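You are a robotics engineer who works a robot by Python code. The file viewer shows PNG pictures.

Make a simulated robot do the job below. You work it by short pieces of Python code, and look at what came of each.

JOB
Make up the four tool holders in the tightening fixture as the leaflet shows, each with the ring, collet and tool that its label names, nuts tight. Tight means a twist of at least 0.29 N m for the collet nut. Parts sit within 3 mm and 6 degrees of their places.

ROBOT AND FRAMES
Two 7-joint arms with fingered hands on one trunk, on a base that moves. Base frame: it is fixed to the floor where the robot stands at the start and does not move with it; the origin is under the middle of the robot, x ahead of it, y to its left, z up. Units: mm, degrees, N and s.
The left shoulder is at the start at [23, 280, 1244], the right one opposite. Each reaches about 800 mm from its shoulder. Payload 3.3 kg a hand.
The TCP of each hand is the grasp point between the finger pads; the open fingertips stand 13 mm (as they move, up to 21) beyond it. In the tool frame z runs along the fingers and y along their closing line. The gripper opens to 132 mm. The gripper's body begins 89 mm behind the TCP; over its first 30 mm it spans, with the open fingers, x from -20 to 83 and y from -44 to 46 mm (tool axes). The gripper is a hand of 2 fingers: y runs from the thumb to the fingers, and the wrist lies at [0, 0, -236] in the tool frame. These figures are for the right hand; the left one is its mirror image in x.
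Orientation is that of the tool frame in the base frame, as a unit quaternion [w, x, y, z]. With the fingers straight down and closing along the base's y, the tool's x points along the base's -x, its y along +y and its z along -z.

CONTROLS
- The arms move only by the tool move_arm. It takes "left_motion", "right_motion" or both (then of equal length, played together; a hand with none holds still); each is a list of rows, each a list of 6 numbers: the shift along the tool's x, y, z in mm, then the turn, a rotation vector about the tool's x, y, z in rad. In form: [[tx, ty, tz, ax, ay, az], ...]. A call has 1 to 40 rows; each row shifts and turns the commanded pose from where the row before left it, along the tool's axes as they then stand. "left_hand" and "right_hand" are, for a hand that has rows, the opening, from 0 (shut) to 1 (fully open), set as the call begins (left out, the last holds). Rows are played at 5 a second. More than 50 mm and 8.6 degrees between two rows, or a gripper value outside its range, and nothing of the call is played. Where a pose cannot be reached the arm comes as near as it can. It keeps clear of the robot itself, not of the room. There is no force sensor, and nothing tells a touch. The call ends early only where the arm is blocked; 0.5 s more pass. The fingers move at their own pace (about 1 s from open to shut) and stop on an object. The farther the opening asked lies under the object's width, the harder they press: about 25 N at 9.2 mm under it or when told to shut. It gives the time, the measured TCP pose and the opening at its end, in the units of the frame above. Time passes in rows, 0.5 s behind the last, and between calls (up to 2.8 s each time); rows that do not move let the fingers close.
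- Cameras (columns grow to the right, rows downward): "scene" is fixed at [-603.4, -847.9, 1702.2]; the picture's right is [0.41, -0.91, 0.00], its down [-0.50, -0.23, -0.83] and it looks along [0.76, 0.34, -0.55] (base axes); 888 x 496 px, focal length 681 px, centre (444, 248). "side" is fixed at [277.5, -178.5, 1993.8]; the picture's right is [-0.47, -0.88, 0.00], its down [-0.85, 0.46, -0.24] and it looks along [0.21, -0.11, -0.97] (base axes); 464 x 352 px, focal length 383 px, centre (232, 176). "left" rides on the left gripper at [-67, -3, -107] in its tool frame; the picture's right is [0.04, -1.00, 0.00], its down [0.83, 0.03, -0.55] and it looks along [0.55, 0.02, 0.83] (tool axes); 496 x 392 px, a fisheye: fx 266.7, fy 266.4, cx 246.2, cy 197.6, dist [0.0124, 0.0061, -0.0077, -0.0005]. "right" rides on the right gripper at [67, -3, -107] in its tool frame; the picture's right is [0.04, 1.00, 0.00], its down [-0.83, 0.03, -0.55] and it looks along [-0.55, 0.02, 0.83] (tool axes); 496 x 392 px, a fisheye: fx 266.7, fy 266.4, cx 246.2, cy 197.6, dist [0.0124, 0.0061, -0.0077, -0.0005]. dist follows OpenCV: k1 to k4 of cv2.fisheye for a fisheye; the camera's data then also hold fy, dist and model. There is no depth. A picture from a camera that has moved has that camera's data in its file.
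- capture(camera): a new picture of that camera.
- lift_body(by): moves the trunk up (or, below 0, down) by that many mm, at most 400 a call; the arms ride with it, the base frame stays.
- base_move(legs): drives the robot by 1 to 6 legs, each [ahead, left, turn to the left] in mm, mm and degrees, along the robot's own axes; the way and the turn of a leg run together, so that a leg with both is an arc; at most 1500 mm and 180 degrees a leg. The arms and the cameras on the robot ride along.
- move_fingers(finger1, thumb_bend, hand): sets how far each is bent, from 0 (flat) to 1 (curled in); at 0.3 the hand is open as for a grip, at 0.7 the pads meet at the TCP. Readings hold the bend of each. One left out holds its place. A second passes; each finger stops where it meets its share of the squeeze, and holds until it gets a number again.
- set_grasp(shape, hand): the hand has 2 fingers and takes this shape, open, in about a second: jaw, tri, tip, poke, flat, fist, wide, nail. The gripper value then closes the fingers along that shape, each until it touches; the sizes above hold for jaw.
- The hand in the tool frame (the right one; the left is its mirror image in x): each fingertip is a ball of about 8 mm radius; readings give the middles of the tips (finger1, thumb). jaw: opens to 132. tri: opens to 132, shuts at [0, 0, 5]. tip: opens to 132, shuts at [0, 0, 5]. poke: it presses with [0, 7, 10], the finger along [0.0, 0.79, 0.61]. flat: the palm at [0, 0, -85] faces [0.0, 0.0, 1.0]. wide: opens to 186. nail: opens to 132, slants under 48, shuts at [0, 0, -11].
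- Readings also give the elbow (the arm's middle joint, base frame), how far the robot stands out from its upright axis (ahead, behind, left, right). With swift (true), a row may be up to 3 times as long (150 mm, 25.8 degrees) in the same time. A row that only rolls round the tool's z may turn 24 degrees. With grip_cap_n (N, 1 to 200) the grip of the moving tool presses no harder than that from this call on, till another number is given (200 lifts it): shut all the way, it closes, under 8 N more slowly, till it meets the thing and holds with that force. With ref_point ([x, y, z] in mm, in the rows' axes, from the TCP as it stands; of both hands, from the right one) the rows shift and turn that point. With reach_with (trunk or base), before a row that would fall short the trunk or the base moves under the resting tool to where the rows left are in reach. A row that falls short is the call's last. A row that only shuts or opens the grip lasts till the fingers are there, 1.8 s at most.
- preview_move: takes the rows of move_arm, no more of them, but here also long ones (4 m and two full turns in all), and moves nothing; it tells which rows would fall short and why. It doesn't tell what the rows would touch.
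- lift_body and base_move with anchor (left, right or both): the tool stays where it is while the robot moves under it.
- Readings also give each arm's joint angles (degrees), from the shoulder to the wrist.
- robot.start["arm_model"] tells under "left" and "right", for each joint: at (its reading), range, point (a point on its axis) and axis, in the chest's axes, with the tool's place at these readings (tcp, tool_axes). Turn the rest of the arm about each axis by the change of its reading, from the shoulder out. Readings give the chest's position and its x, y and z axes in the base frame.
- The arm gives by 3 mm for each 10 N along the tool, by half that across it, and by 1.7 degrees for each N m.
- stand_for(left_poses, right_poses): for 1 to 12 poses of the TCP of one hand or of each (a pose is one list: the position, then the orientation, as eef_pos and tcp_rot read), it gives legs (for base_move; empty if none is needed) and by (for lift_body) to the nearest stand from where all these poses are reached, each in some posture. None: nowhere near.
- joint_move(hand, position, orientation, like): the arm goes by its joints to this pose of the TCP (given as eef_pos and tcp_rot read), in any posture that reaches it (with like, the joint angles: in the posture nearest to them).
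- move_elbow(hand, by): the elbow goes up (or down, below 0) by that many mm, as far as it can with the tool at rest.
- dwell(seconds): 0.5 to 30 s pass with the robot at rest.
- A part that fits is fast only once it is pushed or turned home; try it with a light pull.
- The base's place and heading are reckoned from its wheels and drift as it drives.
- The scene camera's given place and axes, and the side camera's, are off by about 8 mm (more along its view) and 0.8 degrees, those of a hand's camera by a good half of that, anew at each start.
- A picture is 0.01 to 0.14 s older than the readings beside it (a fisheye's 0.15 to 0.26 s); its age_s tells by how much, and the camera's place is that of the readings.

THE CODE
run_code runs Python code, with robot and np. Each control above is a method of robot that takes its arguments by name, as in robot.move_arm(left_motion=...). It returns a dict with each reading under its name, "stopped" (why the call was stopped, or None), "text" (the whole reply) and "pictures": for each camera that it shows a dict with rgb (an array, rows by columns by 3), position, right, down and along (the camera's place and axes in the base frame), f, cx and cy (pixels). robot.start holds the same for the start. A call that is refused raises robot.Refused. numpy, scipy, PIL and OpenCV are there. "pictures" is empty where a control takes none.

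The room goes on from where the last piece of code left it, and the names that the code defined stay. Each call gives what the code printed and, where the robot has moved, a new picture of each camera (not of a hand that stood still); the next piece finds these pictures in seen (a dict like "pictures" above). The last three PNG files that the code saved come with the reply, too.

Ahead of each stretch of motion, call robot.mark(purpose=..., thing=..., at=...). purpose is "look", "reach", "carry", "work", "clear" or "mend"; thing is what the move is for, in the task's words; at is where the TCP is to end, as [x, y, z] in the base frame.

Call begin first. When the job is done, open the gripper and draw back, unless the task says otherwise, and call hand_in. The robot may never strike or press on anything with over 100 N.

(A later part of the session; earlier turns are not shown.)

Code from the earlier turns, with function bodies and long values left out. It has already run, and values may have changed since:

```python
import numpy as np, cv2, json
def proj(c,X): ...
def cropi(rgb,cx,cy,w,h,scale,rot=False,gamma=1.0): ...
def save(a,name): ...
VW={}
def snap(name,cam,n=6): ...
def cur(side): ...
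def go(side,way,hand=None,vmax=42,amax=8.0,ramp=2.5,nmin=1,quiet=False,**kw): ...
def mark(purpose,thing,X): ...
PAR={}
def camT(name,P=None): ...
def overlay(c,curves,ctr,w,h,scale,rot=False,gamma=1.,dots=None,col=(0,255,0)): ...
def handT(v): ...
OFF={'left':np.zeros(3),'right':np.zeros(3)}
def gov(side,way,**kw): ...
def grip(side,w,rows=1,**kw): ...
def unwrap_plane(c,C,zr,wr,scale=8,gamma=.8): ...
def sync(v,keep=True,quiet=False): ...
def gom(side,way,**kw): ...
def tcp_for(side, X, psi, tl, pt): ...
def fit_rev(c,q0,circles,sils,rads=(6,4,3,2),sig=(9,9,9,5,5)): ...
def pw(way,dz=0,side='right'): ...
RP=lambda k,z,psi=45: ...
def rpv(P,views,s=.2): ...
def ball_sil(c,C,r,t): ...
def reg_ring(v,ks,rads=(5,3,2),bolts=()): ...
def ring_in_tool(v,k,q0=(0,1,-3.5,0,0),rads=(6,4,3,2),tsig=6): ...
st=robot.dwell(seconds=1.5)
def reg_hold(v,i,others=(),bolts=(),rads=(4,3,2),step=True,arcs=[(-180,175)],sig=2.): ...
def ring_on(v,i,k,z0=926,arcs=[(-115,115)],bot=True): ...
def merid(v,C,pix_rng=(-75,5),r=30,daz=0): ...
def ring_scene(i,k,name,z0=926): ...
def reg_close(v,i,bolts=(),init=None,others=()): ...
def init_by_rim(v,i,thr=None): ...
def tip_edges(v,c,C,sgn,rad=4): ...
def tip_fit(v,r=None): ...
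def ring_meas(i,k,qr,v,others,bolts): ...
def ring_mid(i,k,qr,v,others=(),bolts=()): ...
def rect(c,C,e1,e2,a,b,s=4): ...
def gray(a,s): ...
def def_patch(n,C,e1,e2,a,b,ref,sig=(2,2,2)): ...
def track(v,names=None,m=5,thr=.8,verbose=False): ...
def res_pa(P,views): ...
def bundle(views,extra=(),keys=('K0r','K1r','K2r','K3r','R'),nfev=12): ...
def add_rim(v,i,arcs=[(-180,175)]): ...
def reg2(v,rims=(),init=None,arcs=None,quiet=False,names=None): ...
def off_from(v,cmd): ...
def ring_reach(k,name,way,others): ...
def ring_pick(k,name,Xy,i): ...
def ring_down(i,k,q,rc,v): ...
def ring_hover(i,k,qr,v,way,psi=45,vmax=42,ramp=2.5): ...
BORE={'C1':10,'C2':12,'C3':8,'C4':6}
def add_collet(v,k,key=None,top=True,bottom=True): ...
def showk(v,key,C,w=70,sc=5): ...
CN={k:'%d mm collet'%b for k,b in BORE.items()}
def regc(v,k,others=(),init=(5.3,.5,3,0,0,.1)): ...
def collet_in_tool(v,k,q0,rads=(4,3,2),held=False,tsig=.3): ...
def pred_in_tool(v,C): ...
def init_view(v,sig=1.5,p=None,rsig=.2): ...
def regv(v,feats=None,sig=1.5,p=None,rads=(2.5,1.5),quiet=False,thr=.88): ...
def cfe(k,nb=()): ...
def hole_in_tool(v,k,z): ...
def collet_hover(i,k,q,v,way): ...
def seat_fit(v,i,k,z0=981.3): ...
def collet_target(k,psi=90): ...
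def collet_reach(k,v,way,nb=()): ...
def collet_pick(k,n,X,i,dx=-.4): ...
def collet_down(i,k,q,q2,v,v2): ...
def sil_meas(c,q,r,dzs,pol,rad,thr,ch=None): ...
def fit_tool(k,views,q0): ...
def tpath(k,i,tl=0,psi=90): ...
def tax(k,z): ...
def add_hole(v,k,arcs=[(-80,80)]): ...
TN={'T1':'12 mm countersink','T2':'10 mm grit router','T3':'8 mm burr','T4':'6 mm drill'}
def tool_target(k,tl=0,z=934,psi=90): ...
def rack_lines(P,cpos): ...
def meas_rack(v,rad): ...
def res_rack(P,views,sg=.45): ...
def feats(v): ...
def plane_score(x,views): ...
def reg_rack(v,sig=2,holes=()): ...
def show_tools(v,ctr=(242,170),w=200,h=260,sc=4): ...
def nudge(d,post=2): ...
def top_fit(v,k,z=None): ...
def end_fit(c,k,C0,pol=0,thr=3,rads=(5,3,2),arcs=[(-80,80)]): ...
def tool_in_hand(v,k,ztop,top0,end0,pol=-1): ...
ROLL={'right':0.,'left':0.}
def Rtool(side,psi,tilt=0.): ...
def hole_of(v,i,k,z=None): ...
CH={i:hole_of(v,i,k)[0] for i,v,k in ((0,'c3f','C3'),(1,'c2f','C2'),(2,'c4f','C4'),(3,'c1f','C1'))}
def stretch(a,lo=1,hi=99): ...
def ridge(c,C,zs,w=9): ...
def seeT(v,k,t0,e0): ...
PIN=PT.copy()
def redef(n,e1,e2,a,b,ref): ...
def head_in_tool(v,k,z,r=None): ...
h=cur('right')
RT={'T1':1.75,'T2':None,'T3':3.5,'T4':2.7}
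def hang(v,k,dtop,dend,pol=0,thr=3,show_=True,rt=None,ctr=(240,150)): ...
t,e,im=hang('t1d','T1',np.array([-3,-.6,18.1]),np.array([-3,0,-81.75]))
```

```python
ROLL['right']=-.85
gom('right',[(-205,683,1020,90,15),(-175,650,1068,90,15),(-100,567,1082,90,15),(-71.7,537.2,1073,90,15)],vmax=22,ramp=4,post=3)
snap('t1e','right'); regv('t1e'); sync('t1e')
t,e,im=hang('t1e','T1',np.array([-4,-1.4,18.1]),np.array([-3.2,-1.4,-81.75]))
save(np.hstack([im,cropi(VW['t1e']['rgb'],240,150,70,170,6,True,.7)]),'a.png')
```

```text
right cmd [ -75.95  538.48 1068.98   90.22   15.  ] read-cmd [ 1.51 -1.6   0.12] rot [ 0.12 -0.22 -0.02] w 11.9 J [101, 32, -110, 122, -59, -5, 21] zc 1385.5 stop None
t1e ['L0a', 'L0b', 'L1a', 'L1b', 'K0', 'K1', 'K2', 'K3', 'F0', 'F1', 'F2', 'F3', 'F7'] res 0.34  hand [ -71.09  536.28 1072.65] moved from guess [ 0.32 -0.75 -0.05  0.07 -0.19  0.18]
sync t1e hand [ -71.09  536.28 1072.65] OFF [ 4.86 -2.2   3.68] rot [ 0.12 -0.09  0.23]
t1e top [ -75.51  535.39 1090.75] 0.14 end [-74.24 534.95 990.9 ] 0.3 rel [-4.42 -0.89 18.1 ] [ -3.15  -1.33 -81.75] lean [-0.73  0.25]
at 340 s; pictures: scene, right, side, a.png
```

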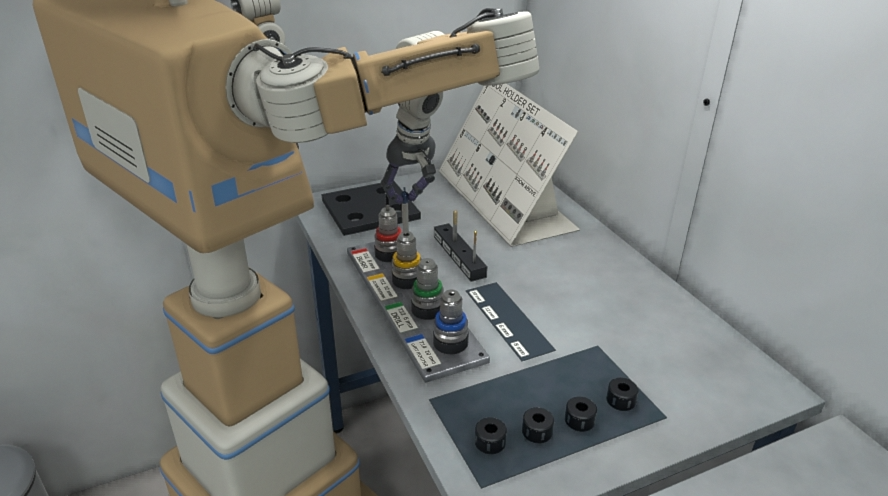

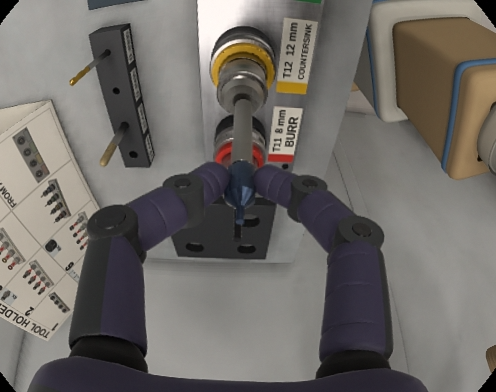

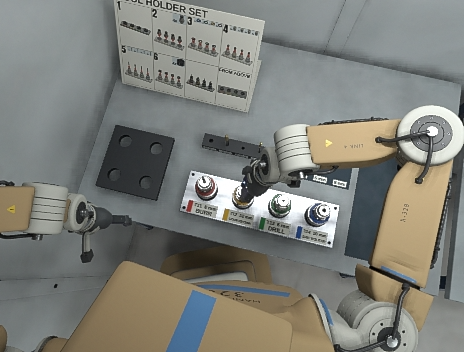

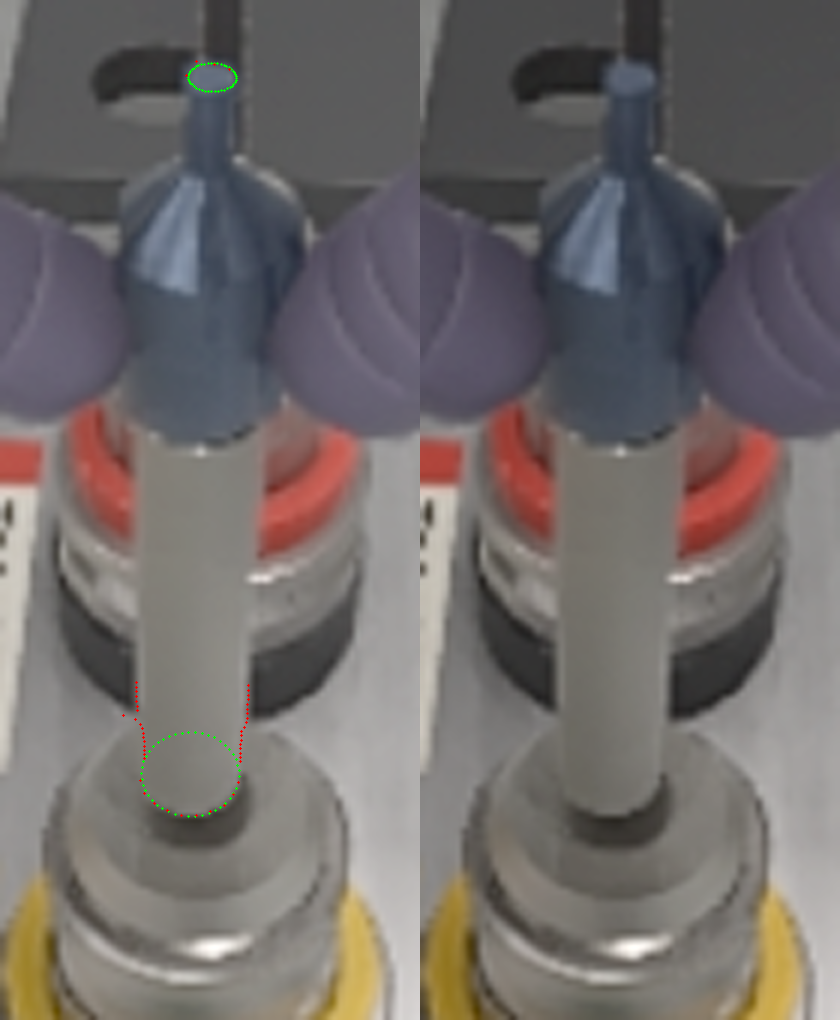

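```python
def hole2(v,i,k,arcs=[(-100,100)]):
    z=PAR['hq%d'%i][2]+11.2; c=camT(v)
    q,e_,cu,dots=fit_rev(c,np.r_[CH[i][:2],z,0,0],[(0,BORE[k]/2+.8,arcs,1,8,.35)],[],(4,3,2),sig=(2,2,.01,.01,.01)); print('hole',q[:3],e_); return q[:3],overlay(c,cu,proj(c,q[:3])[0],60,60,10,True,.7,dots)
print(BORE,CN,TN)
```

```text
{'C1': 10, 'C2': 12, 'C3': 8, 'C4': 6} {'C1': '10 mm collet', 'C2': '12 mm collet', 'C3': '8 mm collet', 'C4': '6 mm collet'} {'T1': '12 mm countersink', 'T2': '10 mm grit router', 'T3': '8 mm burr', 'T4': '6 mm drill'}
at 340 s; pictures: none, as the robot has not moved
```

```python
H,im=hole2('t1e',1,'C2'); save(im,'a.png'); print('end - hole',handT('t1e')[0]+e-H)
snap('s_t1e','scene'); VW['s_t1e']['cam']='sc'; VW['s_t1e']['stand']=0
c=camT('s_t1e'); rd,e_=ridge(c,np.r_[H[:2],0],[975,1000,1010,1020,1030,1040],w=11); print(rd,e_)
save(unwrap_plane(c,np.r_[H[:2],0],(940,1080),35,6,.8),'b.png')
```

```text
hole [-75.15 535.81 981.79] 0.18
end - hole [ 0.91 -0.86  9.12]
[[ 975.     -2.55    9.5 ]
 [1000.     -0.25   11.7 ]
 [1010.     -0.7    13.6 ]
 [1020.     -1.05   12.7 ]
 [1030.     -1.     12.4 ]
 [1040.     -0.95   12.3 ]] [0.35 0.94 0.  ]
at 340 s; pictures: a.png, b.png
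```

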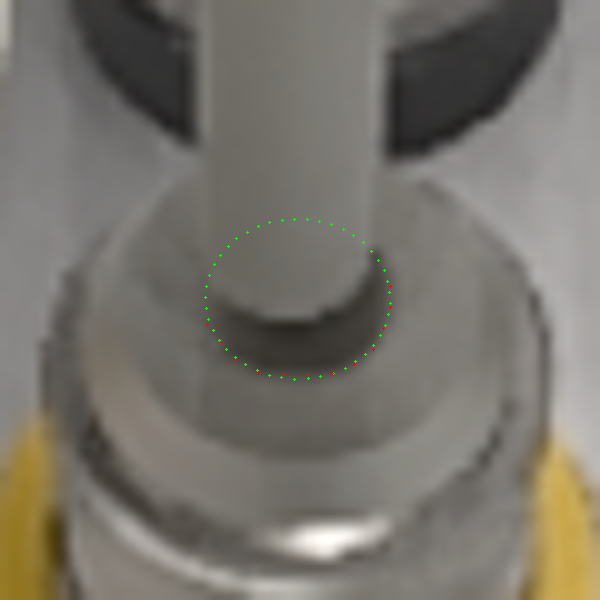

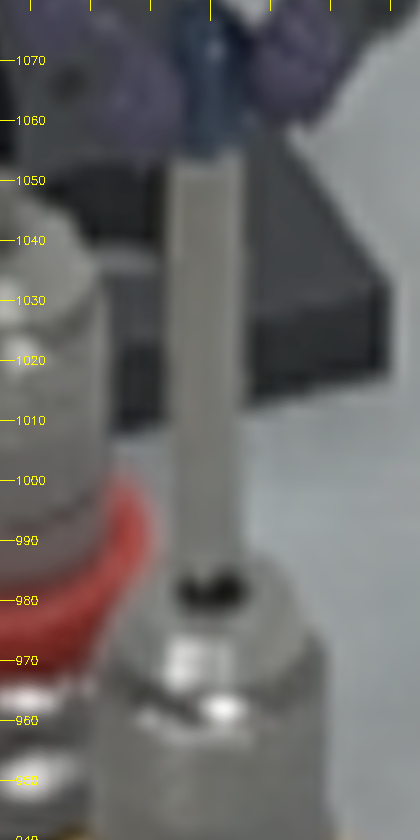

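```python
mark('work','12 mm countersink into the T12 collet',(-72,537,1008))
h=cur('right')
go('right',[tuple(h[:3]+[-.9,.5,-6])],vmax=3,post=2)
snap('t1f','right'); regv('t1f'); sync('t1f',keep=False)
t,e,im=hang('t1f','T1',t,e)
H,im2=hole2('t1f',1,'C2',[(-70,70)]); print('end - hole',handT('t1f')[0]+e-H,handT('t1f')[0]+e-[-75.1,535.8,981.8])
save(np.hstack([im,cropi(VW['t1f']['rgb'],240,150,70,170,6,True,.7)]),'a.png')
```

```text
right cmd [ -76.85  538.98 1062.98   90.44   15.01] read-cmd [ 1.53 -1.27  0.32] rot [ 0.13 -0.22 -0.24] w 11.9 J [100, 32, -110, 122, -58, -6, 20] zc 1385.5 stop None
t1f ['L0a', 'L0b', 'L1a', 'L1b', 'K0', 'K1', 'K2', 'K3', 'F0', 'F1', 'F2', 'F3', 'F7'] res 0.3  hand [ -71.96  537.14 1066.43] moved from guess [-0.24  0.15  0.05  0.09 -0.18 -0.05]
sync t1f hand [ -71.96  537.14 1066.43] OFF [ 4.89 -1.84  3.45] rot [ 0.14 -0.08 -0.  ]
t1f top [ -76.63  535.67 1084.53] 0.14 end [-74.82 535.5  984.68] 0.44 rel [-4.67 -1.47 18.1 ] [ -2.86  -1.64 -81.75] lean [-1.04  0.1 ]
hole [-75.1  535.8  981.79] 0.18
end - hole [ 0.28 -0.3   2.89] [ 0.28 -0.3   2.88]
at 341 s; pictures: scene, right, side, a.png
```

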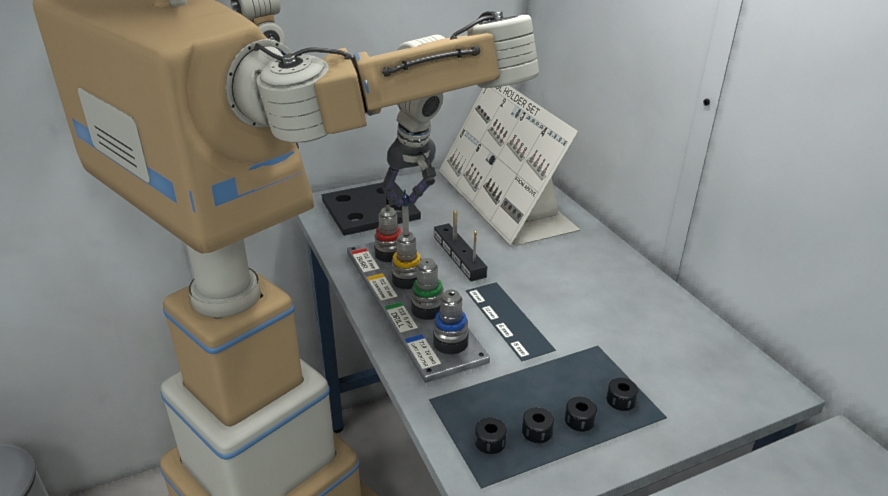

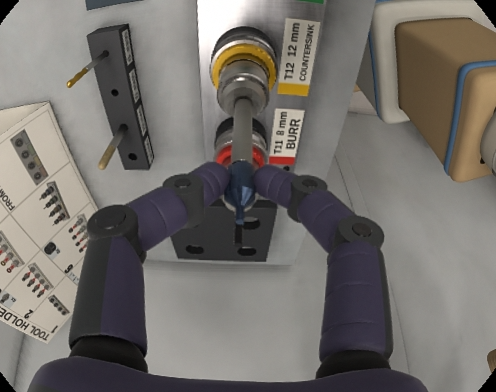

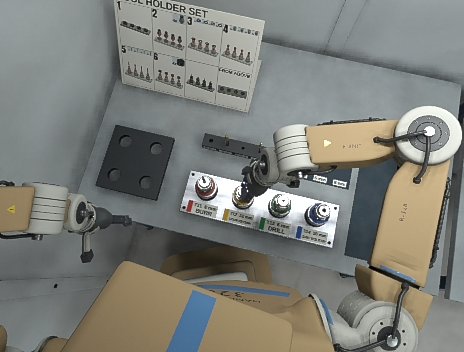

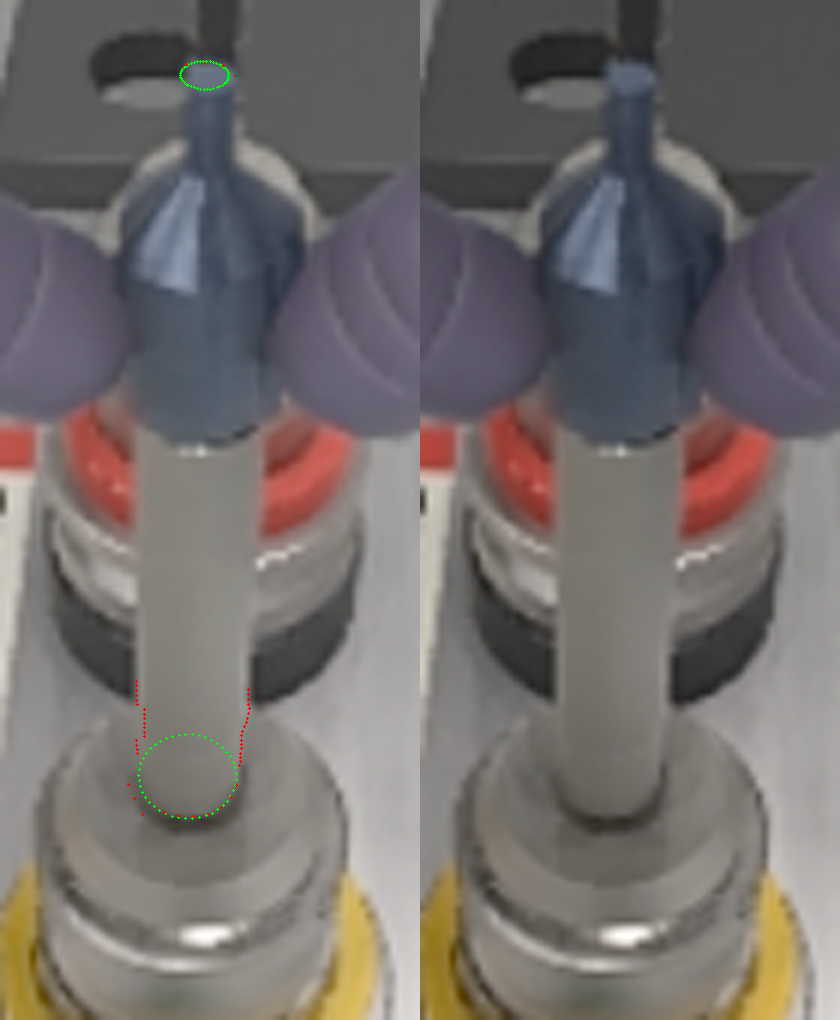

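```python
h=cur('right')
go('right',[(*(h[:3]+[0,0,-10]),90.2,15)],vmax=3,post=1)
snap('t1g','right'); regv('t1g'); sync('t1g',keep=False)
save(np.hstack([cropi(VW[v]['rgb'],240,150,70,170,6,True,.7) for v in('t1f','t1g')]),'a.png')
```

```text
right cmd [ -76.85  538.98 1052.98   90.42   15.  ] read-cmd [ 0.8  -0.31 -0.38] rot [ 0.1  -0.32 -0.06] w 11.9 J [98, 31, -111, 121, -58, -7, 19] zc 1385.5 stop None
t1g ['L0a', 'L0b', 'L1a', 'L1b', 'K0', 'K1', 'K2', 'K3', 'MC1', 'F0', 'F1', 'F2', 'F3', 'F7'] res 0.3  hand [ -71.44  537.35 1056.43] moved from guess [ 0.11  0.07  0.43  0.06 -0.27 -0.03]
sync t1g hand [ -71.44  537.35 1056.43] OFF [ 5.41 -1.64  3.46] rot [ 0.11 -0.17  0.02]
at 342 s; pictures: scene, right, side, a.png
```

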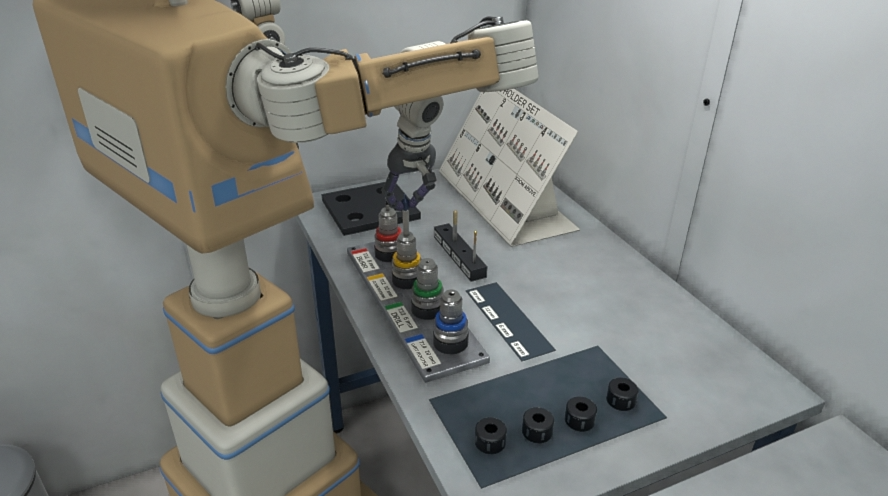

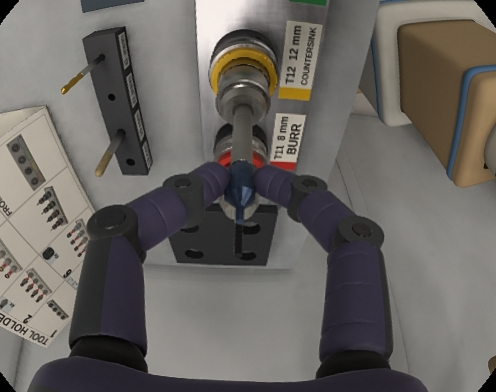

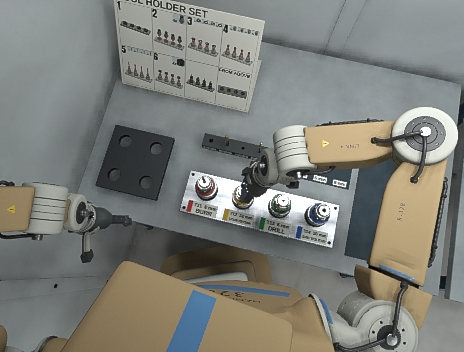

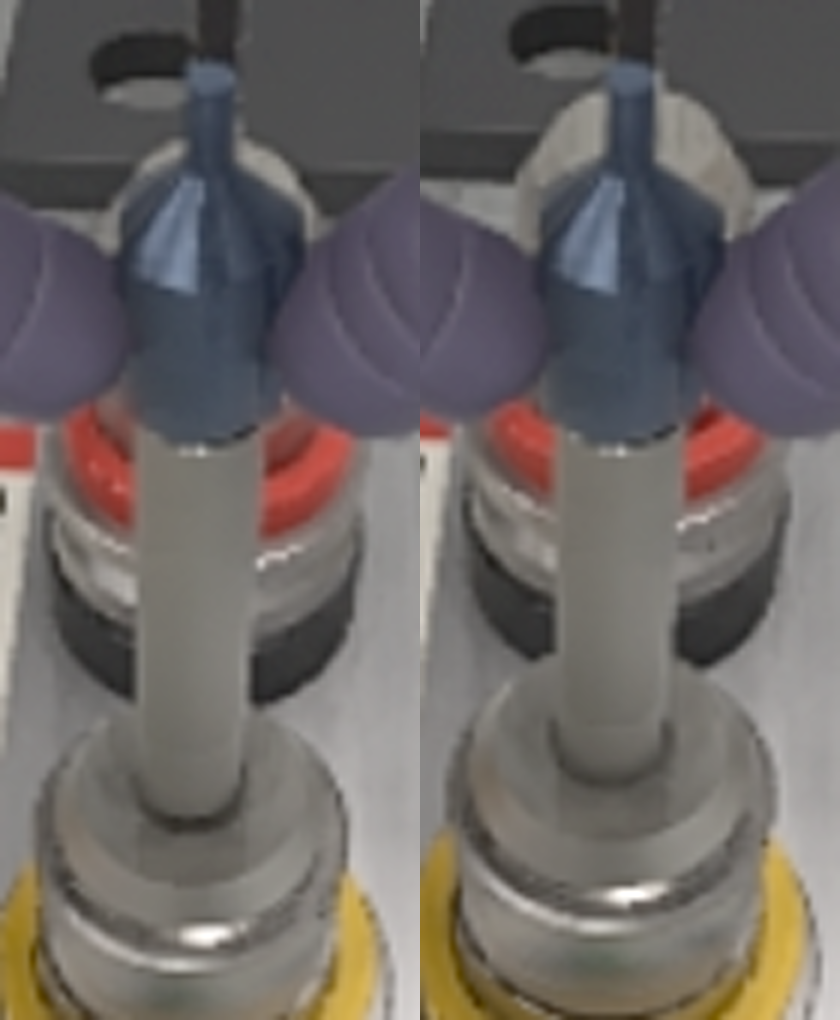

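```python
h=cur('right')
go('right',[(*(h[:3]+[.1,-.2,-44]),90.2,15),(*(h[:3]+[.1,-.2,-51]),90.2,15)],vmax=7,ramp=4,post=2)
snap('t1h','right'); regv('t1h'); sync('t1h',keep=False)
c=camT('t1h'); p,R=handT('t1h')
qt,e1_,cu1,d1=fit_rev(c,np.r_[p+t,0,0],[(0,1.75,[(110,250)],0,6,.35)],[],(4,3,2),sig=(.1,3,3,.01,.01)); print('top',qt[:3],qt[:3]-p)
save(np.hstack([cropi(VW[v]['rgb'],240,150,70,170,6,True,.7) for v in('t1g','t1h')]),'a.png')
```

```text
right cmd [ -76.75  538.78 1001.98   90.42   15.  ] read-cmd [ 1.5  -1.15  1.82] rot [ 0.14 -0.21 -0.07] w 12.8 J [91, 30, -115, 116, -52, -12, 13] zc 1386.3 stop None
t1h ['L0b', 'L1a', 'L1b', 'K0', 'K1', 'K2', 'K3', 'MC1', 'F2', 'F3', 'F6', 'F7'] res 0.41  hand [ -72.5   538.06 1007.82] moved from guess [-1.22  0.77  2.45  0.06 -0.04 -0.03]
sync t1h hand [ -72.5   538.06 1007.82] OFF [ 4.26 -0.72  5.84] rot [0.11 0.06 0.02]
top [ -77.17  537.49 1025.3 ] [-4.67 -0.57 17.48]
at 345 s; pictures: scene, right, side, a.png
```

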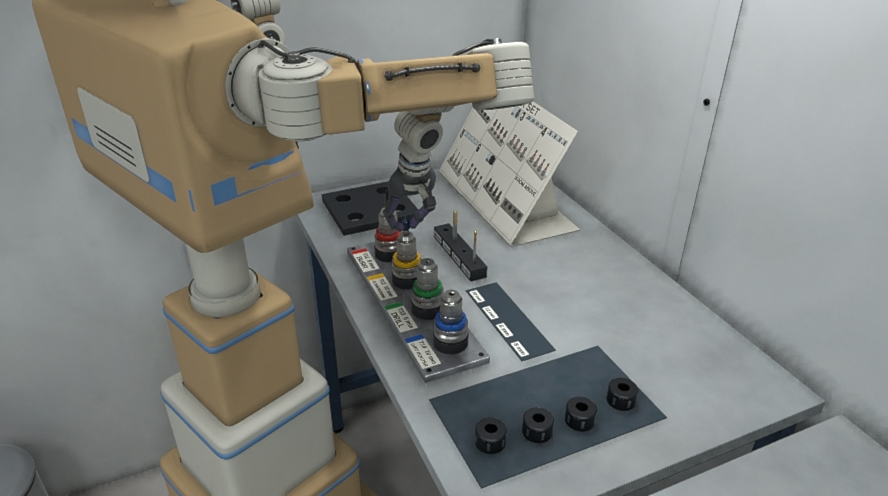

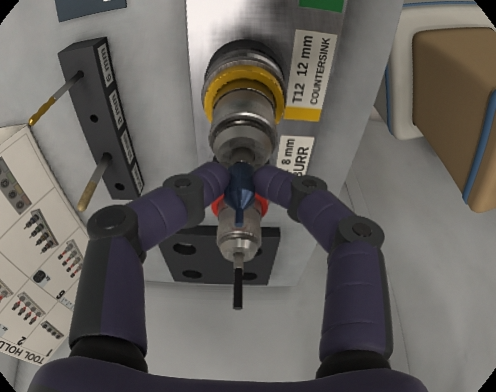

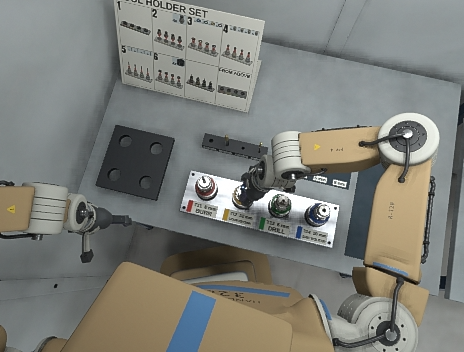

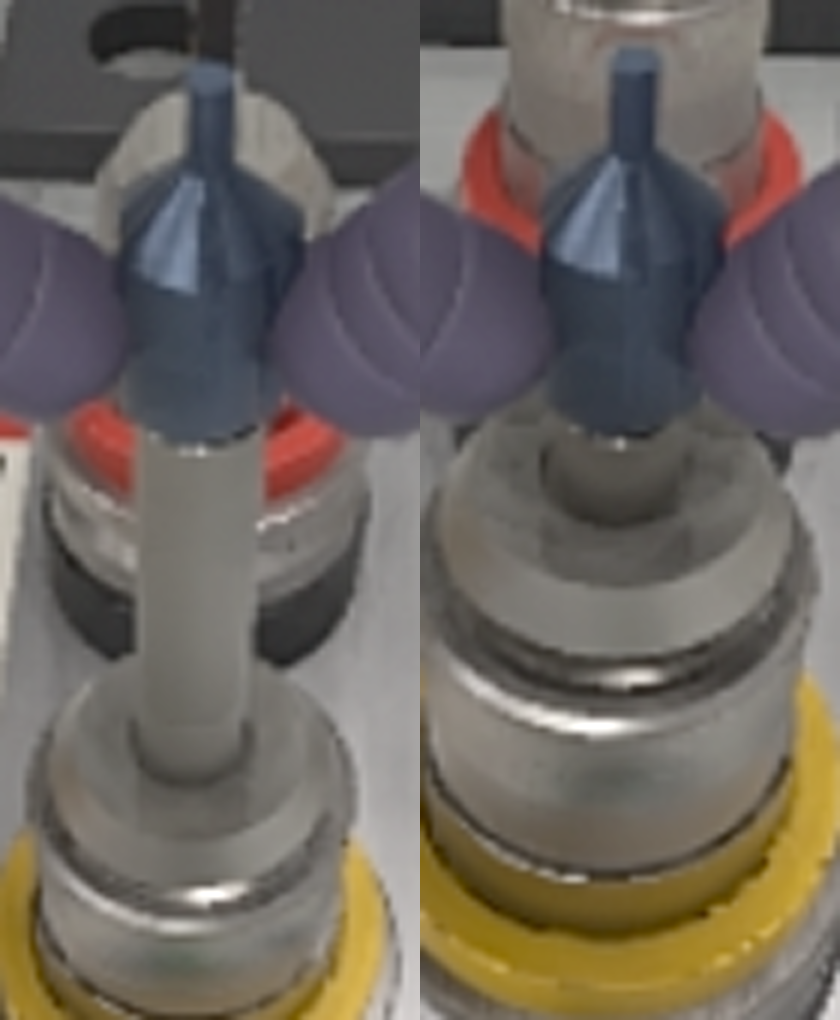

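```python
OFF['right']=np.array([4.5,-1.2,3.6])
tg=tcp_for('right',tax('T4',925),90,15,PIN); print(tg)
way=[(-72,538,1030,90,15),(-71,546,1052,90,15),(-64,615,1046,90,15),(tg[0],tg[1]-3,995,90,15),(tg[0],tg[1],tg[2]+12,90,15)]
print(pw(way))
mark('clear','12 mm countersink',(-72,538,1050))
grip('right',36,rows=2,quiet=True)
ROLL['right']=0
mark('reach','6 mm drill',tg)
gom('right',way,vmax=36,post=3)
snap('t4a','right'); reg_rack('t4a'); sync('t4a')
p,R=handT('t4a'); print('pinch point in tool',R.T@(tax('T4',925)-p))
save(np.hstack([show_tools('t4a',(242,150),140,240,4),cv2.resize(unwrap_plane(camT('t4a'),tax('T4',930),(875,970),20,8,.6),(404,960))]),'a.png')
```

```text
[-58.01 687.15 929.37]
every row is in reach
right cmd [-62.47 687.75 937.58  90.    15.  ] read-cmd [ 2.11 -0.43 -0.68] rot [ 0.08 -0.07 -0.12] w 36.4 J [83, 26, -120, 72, -43, 8, -17] zc 1386.8 stop None
t4a ['MC1'] res 1.8 0.2 hand [-56.64 687.16 939.81] moved [ 1.44 -0.01 -1.63  0.08  0.04  0.06] sd [0.35 0.49 0.54]
sync t4a hand [-56.64 687.16 939.81] OFF [ 5.83 -0.59  2.23] rot [0.13 0.14 0.11]
pinch point in tool [ 0.41  0.31 15.23]
at 349 s; pictures: scene, right, side, a.png
```

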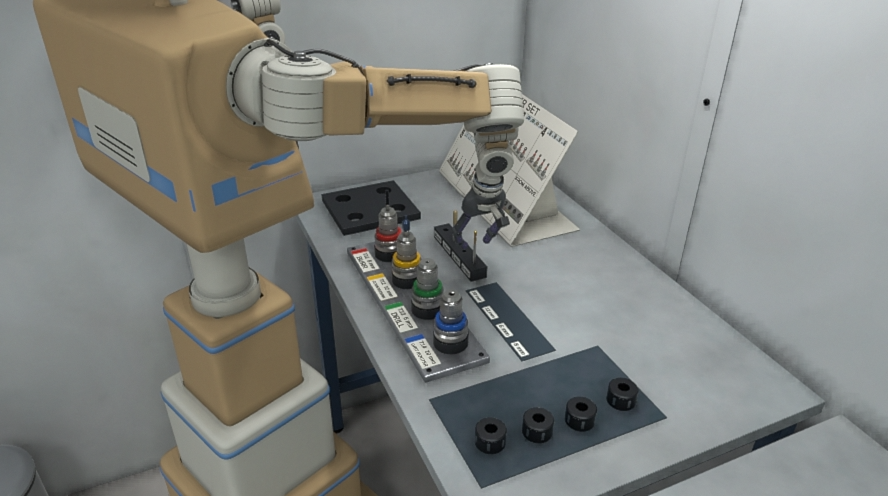

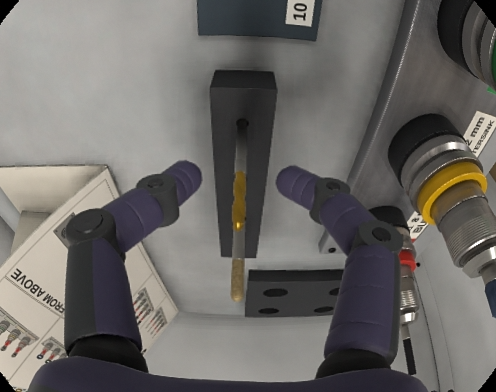

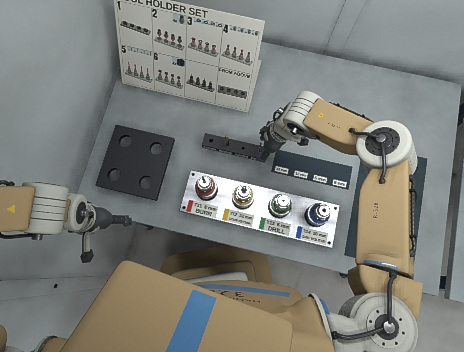

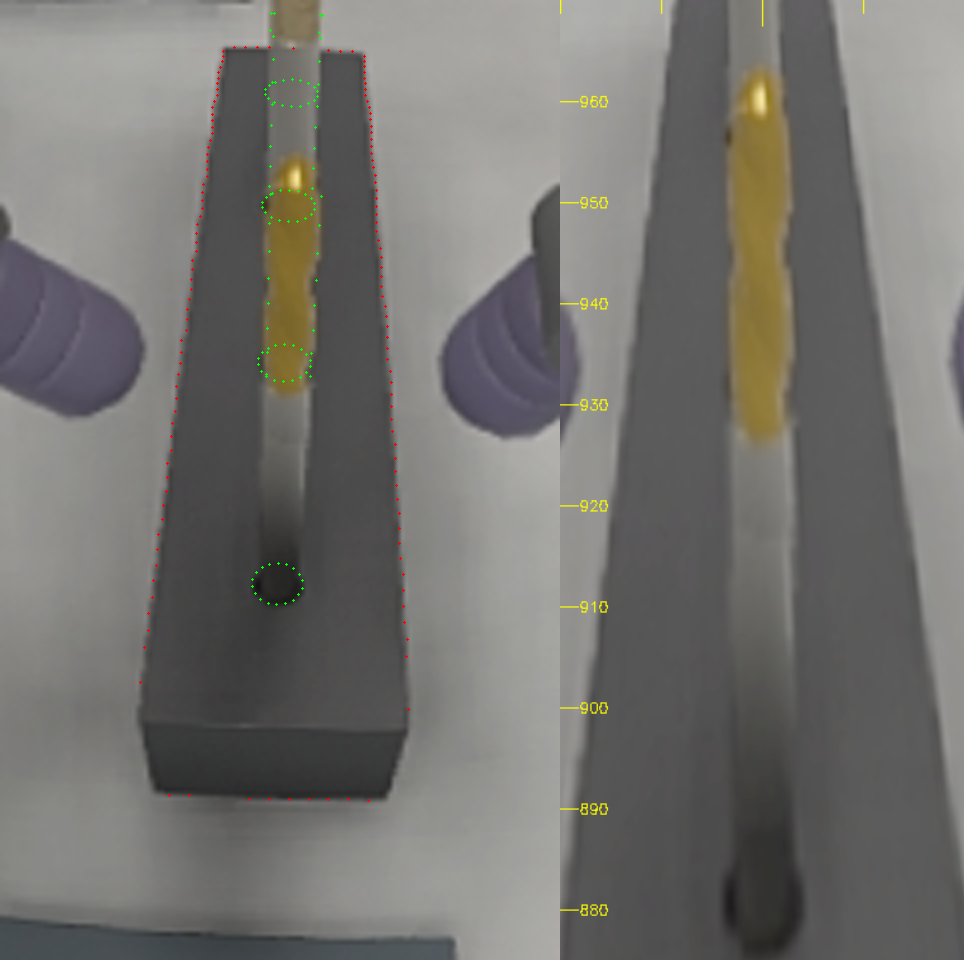

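```python
gov('right',[(*tg,90,15)],vmax=4,hand=24/132,post=3)
snap('t4b','right'); reg_rack('t4b'); sync('t4b',keep=False)
p,R=handT('t4b'); X=R.T@(tax('T4',925)-p); print('pinch point in tool',X,'x at ball height',X[0]-(X[2]-4.8)*np.tan(np.radians(15)), st['right_fingertips'])
save(np.hstack([show_tools('t4b',(242,170),140,240,4),cv2.resize(unwrap_plane(camT('t4b'),tax('T4',930),(875,970),20,8,.6),(404,960))]),'a.png')
print(tip_fit('t4b',8)[0])
```

```text
right cmd [-63.85 687.74 927.15  90.    15.  ] read-cmd [ 1.92 -0.62  0.15] rot [-0.02 -0.03 -0.1 ] w 23.6 J [82, 25, -120, 69, -42, 9, -18] zc 1386.8 stop None
t4b ['MC1', 'F4'] res 0.69 0.19 hand [-58.08 687.59 929.24] moved [-0.23  0.42  0.03  0.1  -0.11  0.09] sd [0.3  0.31 0.51]
sync t4b hand [-58.08 687.59 929.24] OFF [ 5.77 -0.15  2.09] rot [ 0.15 -0.01  0.14]
pinch point in tool [-0.97  0.71  4.65] x at ball height -0.9334390405247467 [[-0.4, 20.0, 5.2], [0.3, -20.7, 5.0]]
[[  0.3   20.25   8.     0.18  24.  ]
 [  0.19 -20.56   8.01   0.31  35.  ]]
at 350 s; pictures: scene, right, side, a.png
```

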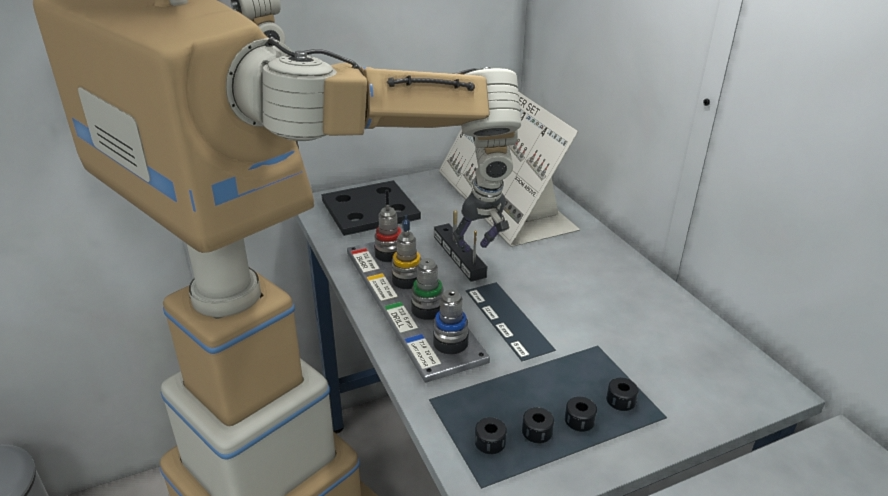

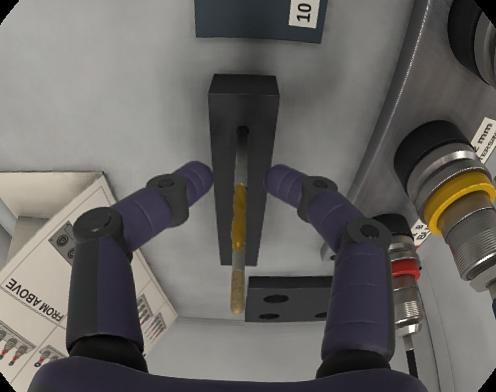

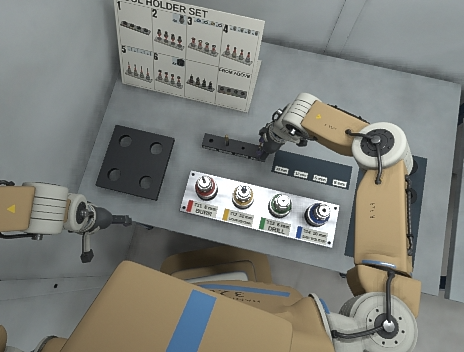

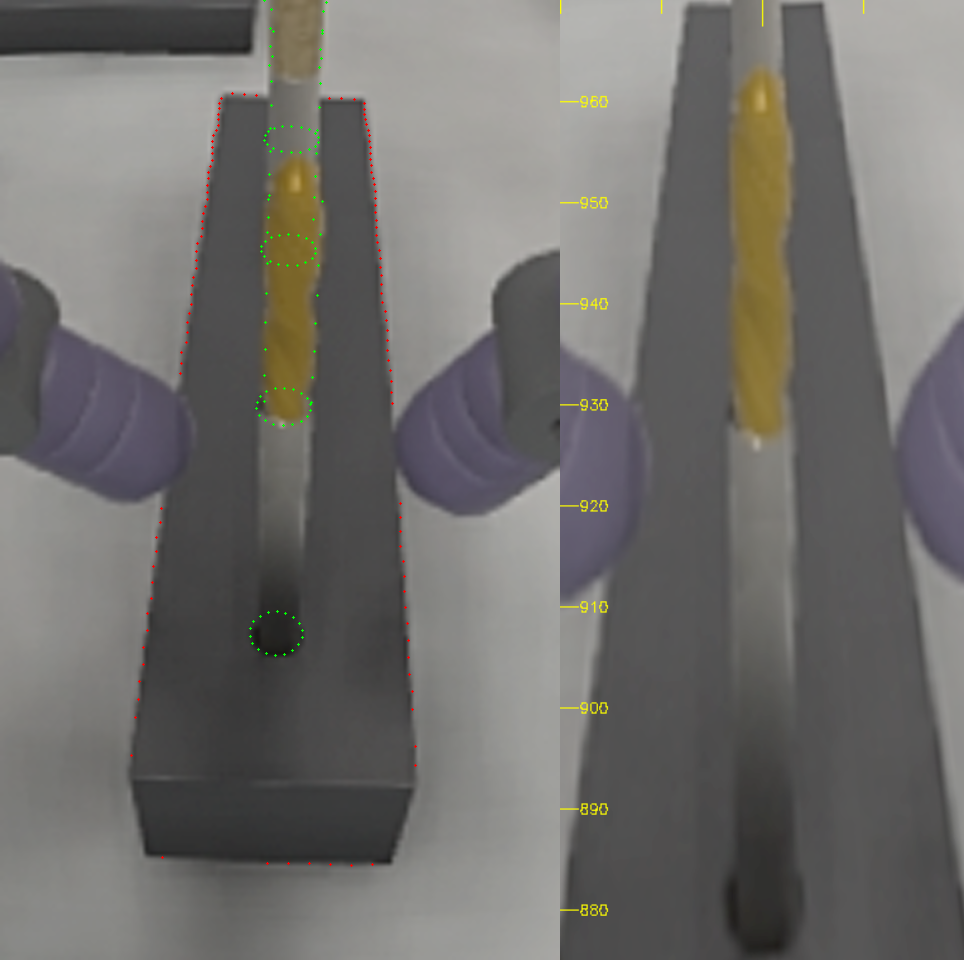

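```python
grip('right',0,rows=3,grip_cap_n=5)
print(st['right_fingertips'])
snap('t4c','right'); reg_rack('t4c'); sync('t4c',keep=False)
save(np.hstack([cv2.resize(unwrap_plane(camT(v),tax('T4',930),(875,970),20,8,.6),(404,960)) for v in('t4b','t4c')]),'a.png')
```

```text
right cmd [-63.85 687.74 927.15  90.    15.  ] read-cmd [ 1.72 -1.6   0.25] rot [-0.02 -0.03 -0.1 ] w 1.9 J [82, 25, -120, 70, -42, 9, -18] zc 1386.8 stop None
[[-0.3, 7.5, 5.4], [0.5, -10.0, 4.9]]
t4c ['MC1', 'F0', 'F4'] res 0.6 0.18 hand [-58.08 687.76 929.14] moved [-0.14  0.1   0.03  0.13 -0.09  0.08] sd [0.3  0.27 0.5 ]
sync t4c hand [-58.08 687.76 929.14] OFF [5.76 0.02 1.99] rot [0.18 0.01 0.13]
at 352 s; pictures: scene, right, side, a.png
```

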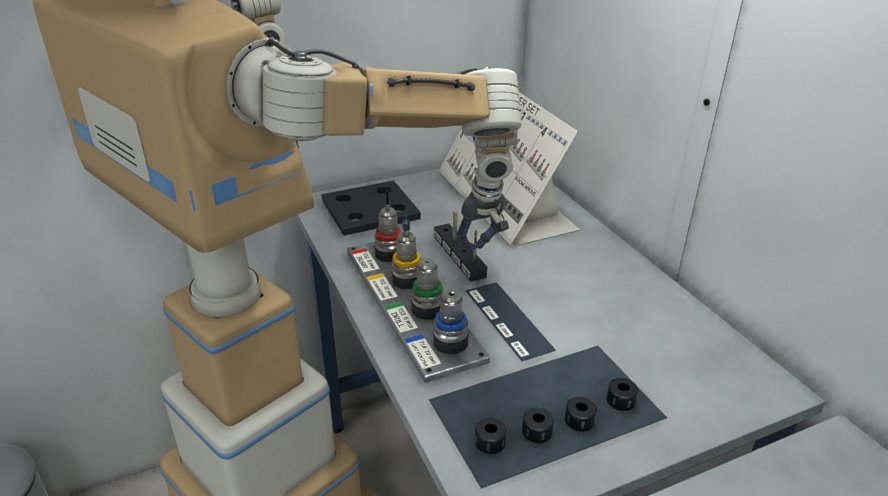

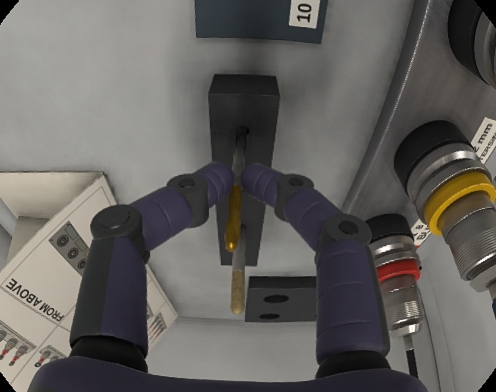

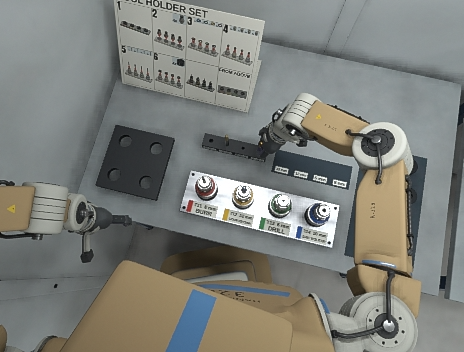

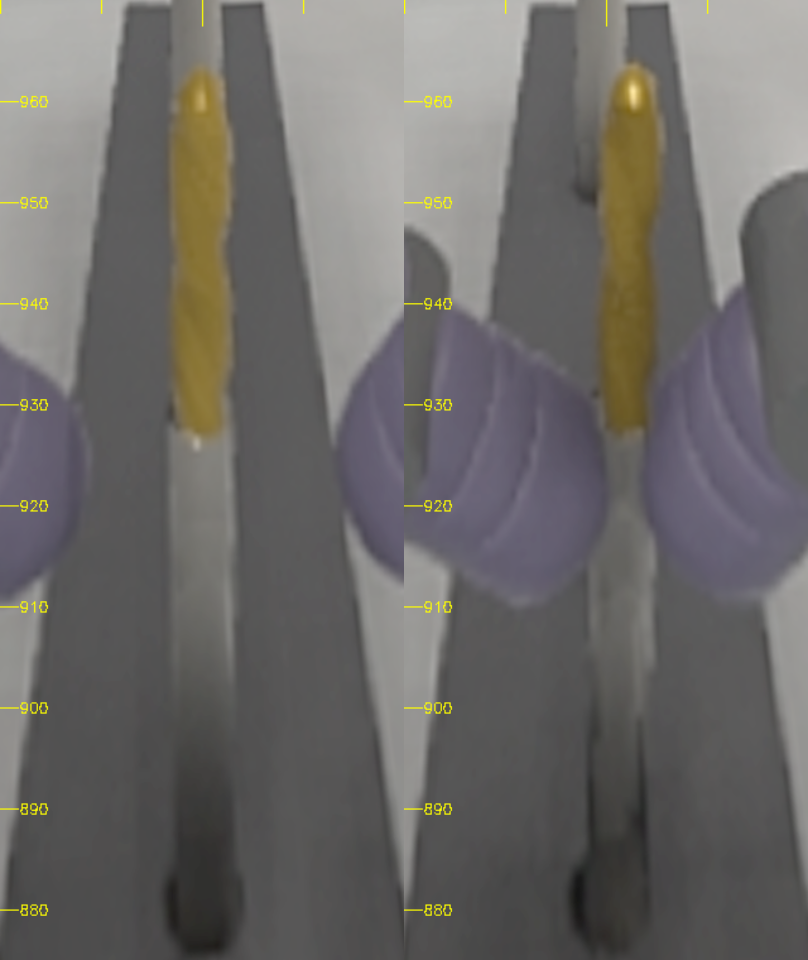

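```python
mark('carry','6 mm drill to the T13 collet',(37,536,1068))
h=cur('right')
go('right',[(*(h[:3]+[0,-.7,4]),90,15),(*(h[:3]+[0,-.3,40]),90,15)],vmax=6,post=2)
print(st['right_fingertips'])
snap('t4d','right'); reg_rack('t4d'); sync('t4d',keep=False)
save(np.hstack([cropi(VW[v]['rgb'],240,170,100,200,5,True,.7) for v in('t4c','t4d')]),'a.png')
```

```text
right cmd [-63.85 687.44 967.15  90.    15.  ] read-cmd [ 3.31 -0.67 -0.15] rot [-0.02 -0.03 -0.1 ] w 1.7 J [87, 28, -118, 76, -46, 8, -16] zc 1386.8 stop None
[[-0.3, 7.5, 5.4], [0.5, -10.0, 4.9]]
t4d ['L1b', 'MC1', 'F0', 'F4', 'F8'] res 0.54 0.24 hand [-58.4  687.13 969.59] moved [-0.56 -0.26  0.7   0.02 -0.16  0.06] sd [0.31 0.26 0.36]
sync t4d hand [-58.4  687.13 969.59] OFF [ 5.44 -0.31  2.44] rot [ 0.07 -0.06  0.11]
at 354 s; pictures: scene, right, side, a.png
```

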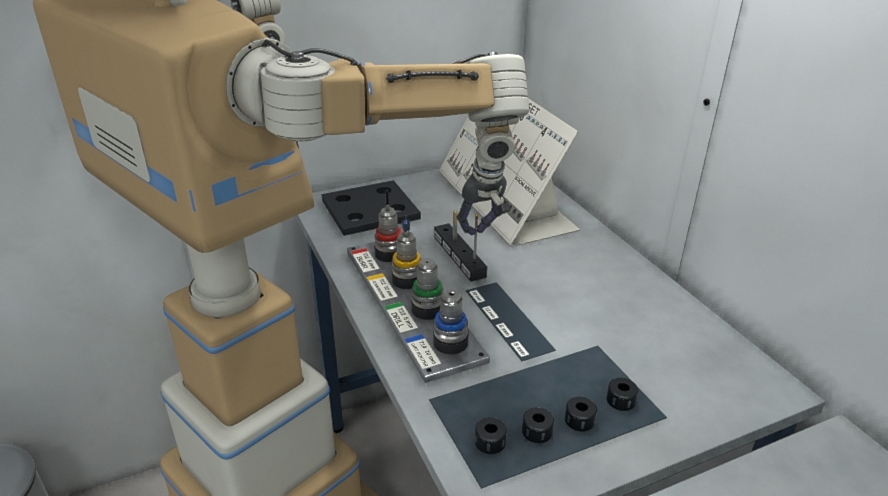

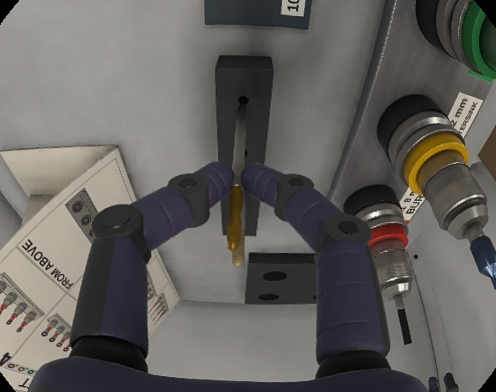

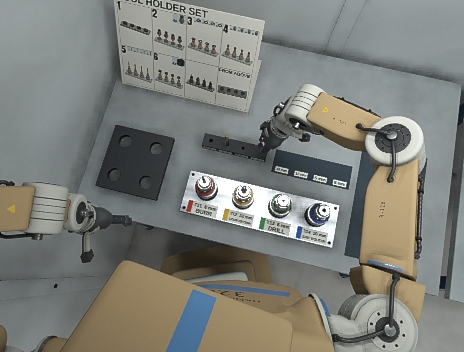

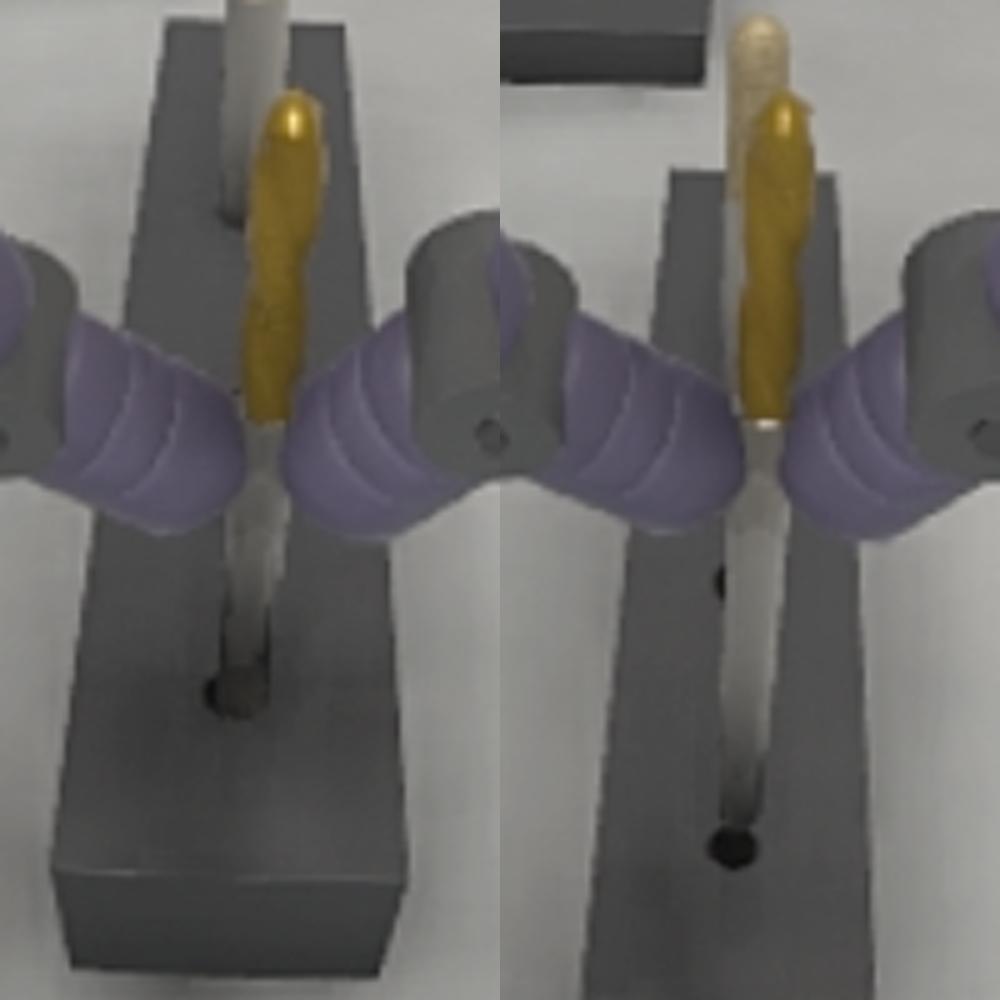

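```python
p,R=handT('t4d'); c=camT('t4d'); dend=851.8-929.14
rd,e_=ridge(c,np.array([-60.6,687.5,0]),p[2]+np.array([-66,-58,-50,-42,-34,-26,-20]),w=6); print(rd,e_)
qe,e2_,cu2,d2=end_fit(c,'T4',p+[-2.3,0,dend],0,3); e=qe[:3]-p; print(qe,e2_,e)
save(np.hstack([overlay(c,cu2,(240,170),60,170,6,True,.6,d2),cv2.resize(unwrap_plane(c,np.array([-60.6,687.5,0]),(875,1010),20,8,.6),(302,1020))]),'a.png')
```

```text
[[903.59   0.2    6.  ]
 [911.59   0.6    5.6 ]
 [919.59  -0.     6.2 ]
 [927.59   0.15   6.5 ]
 [935.59   0.15   5.9 ]
 [943.59   0.35   6.5 ]
 [949.59   0.2    6.4 ]] [0.02 1.   0.  ]
[-60.03 687.67 892.25  -0.16   0.72] 0.35 [ -1.63   0.54 -77.34]
at 354 s; pictures: a.png
```

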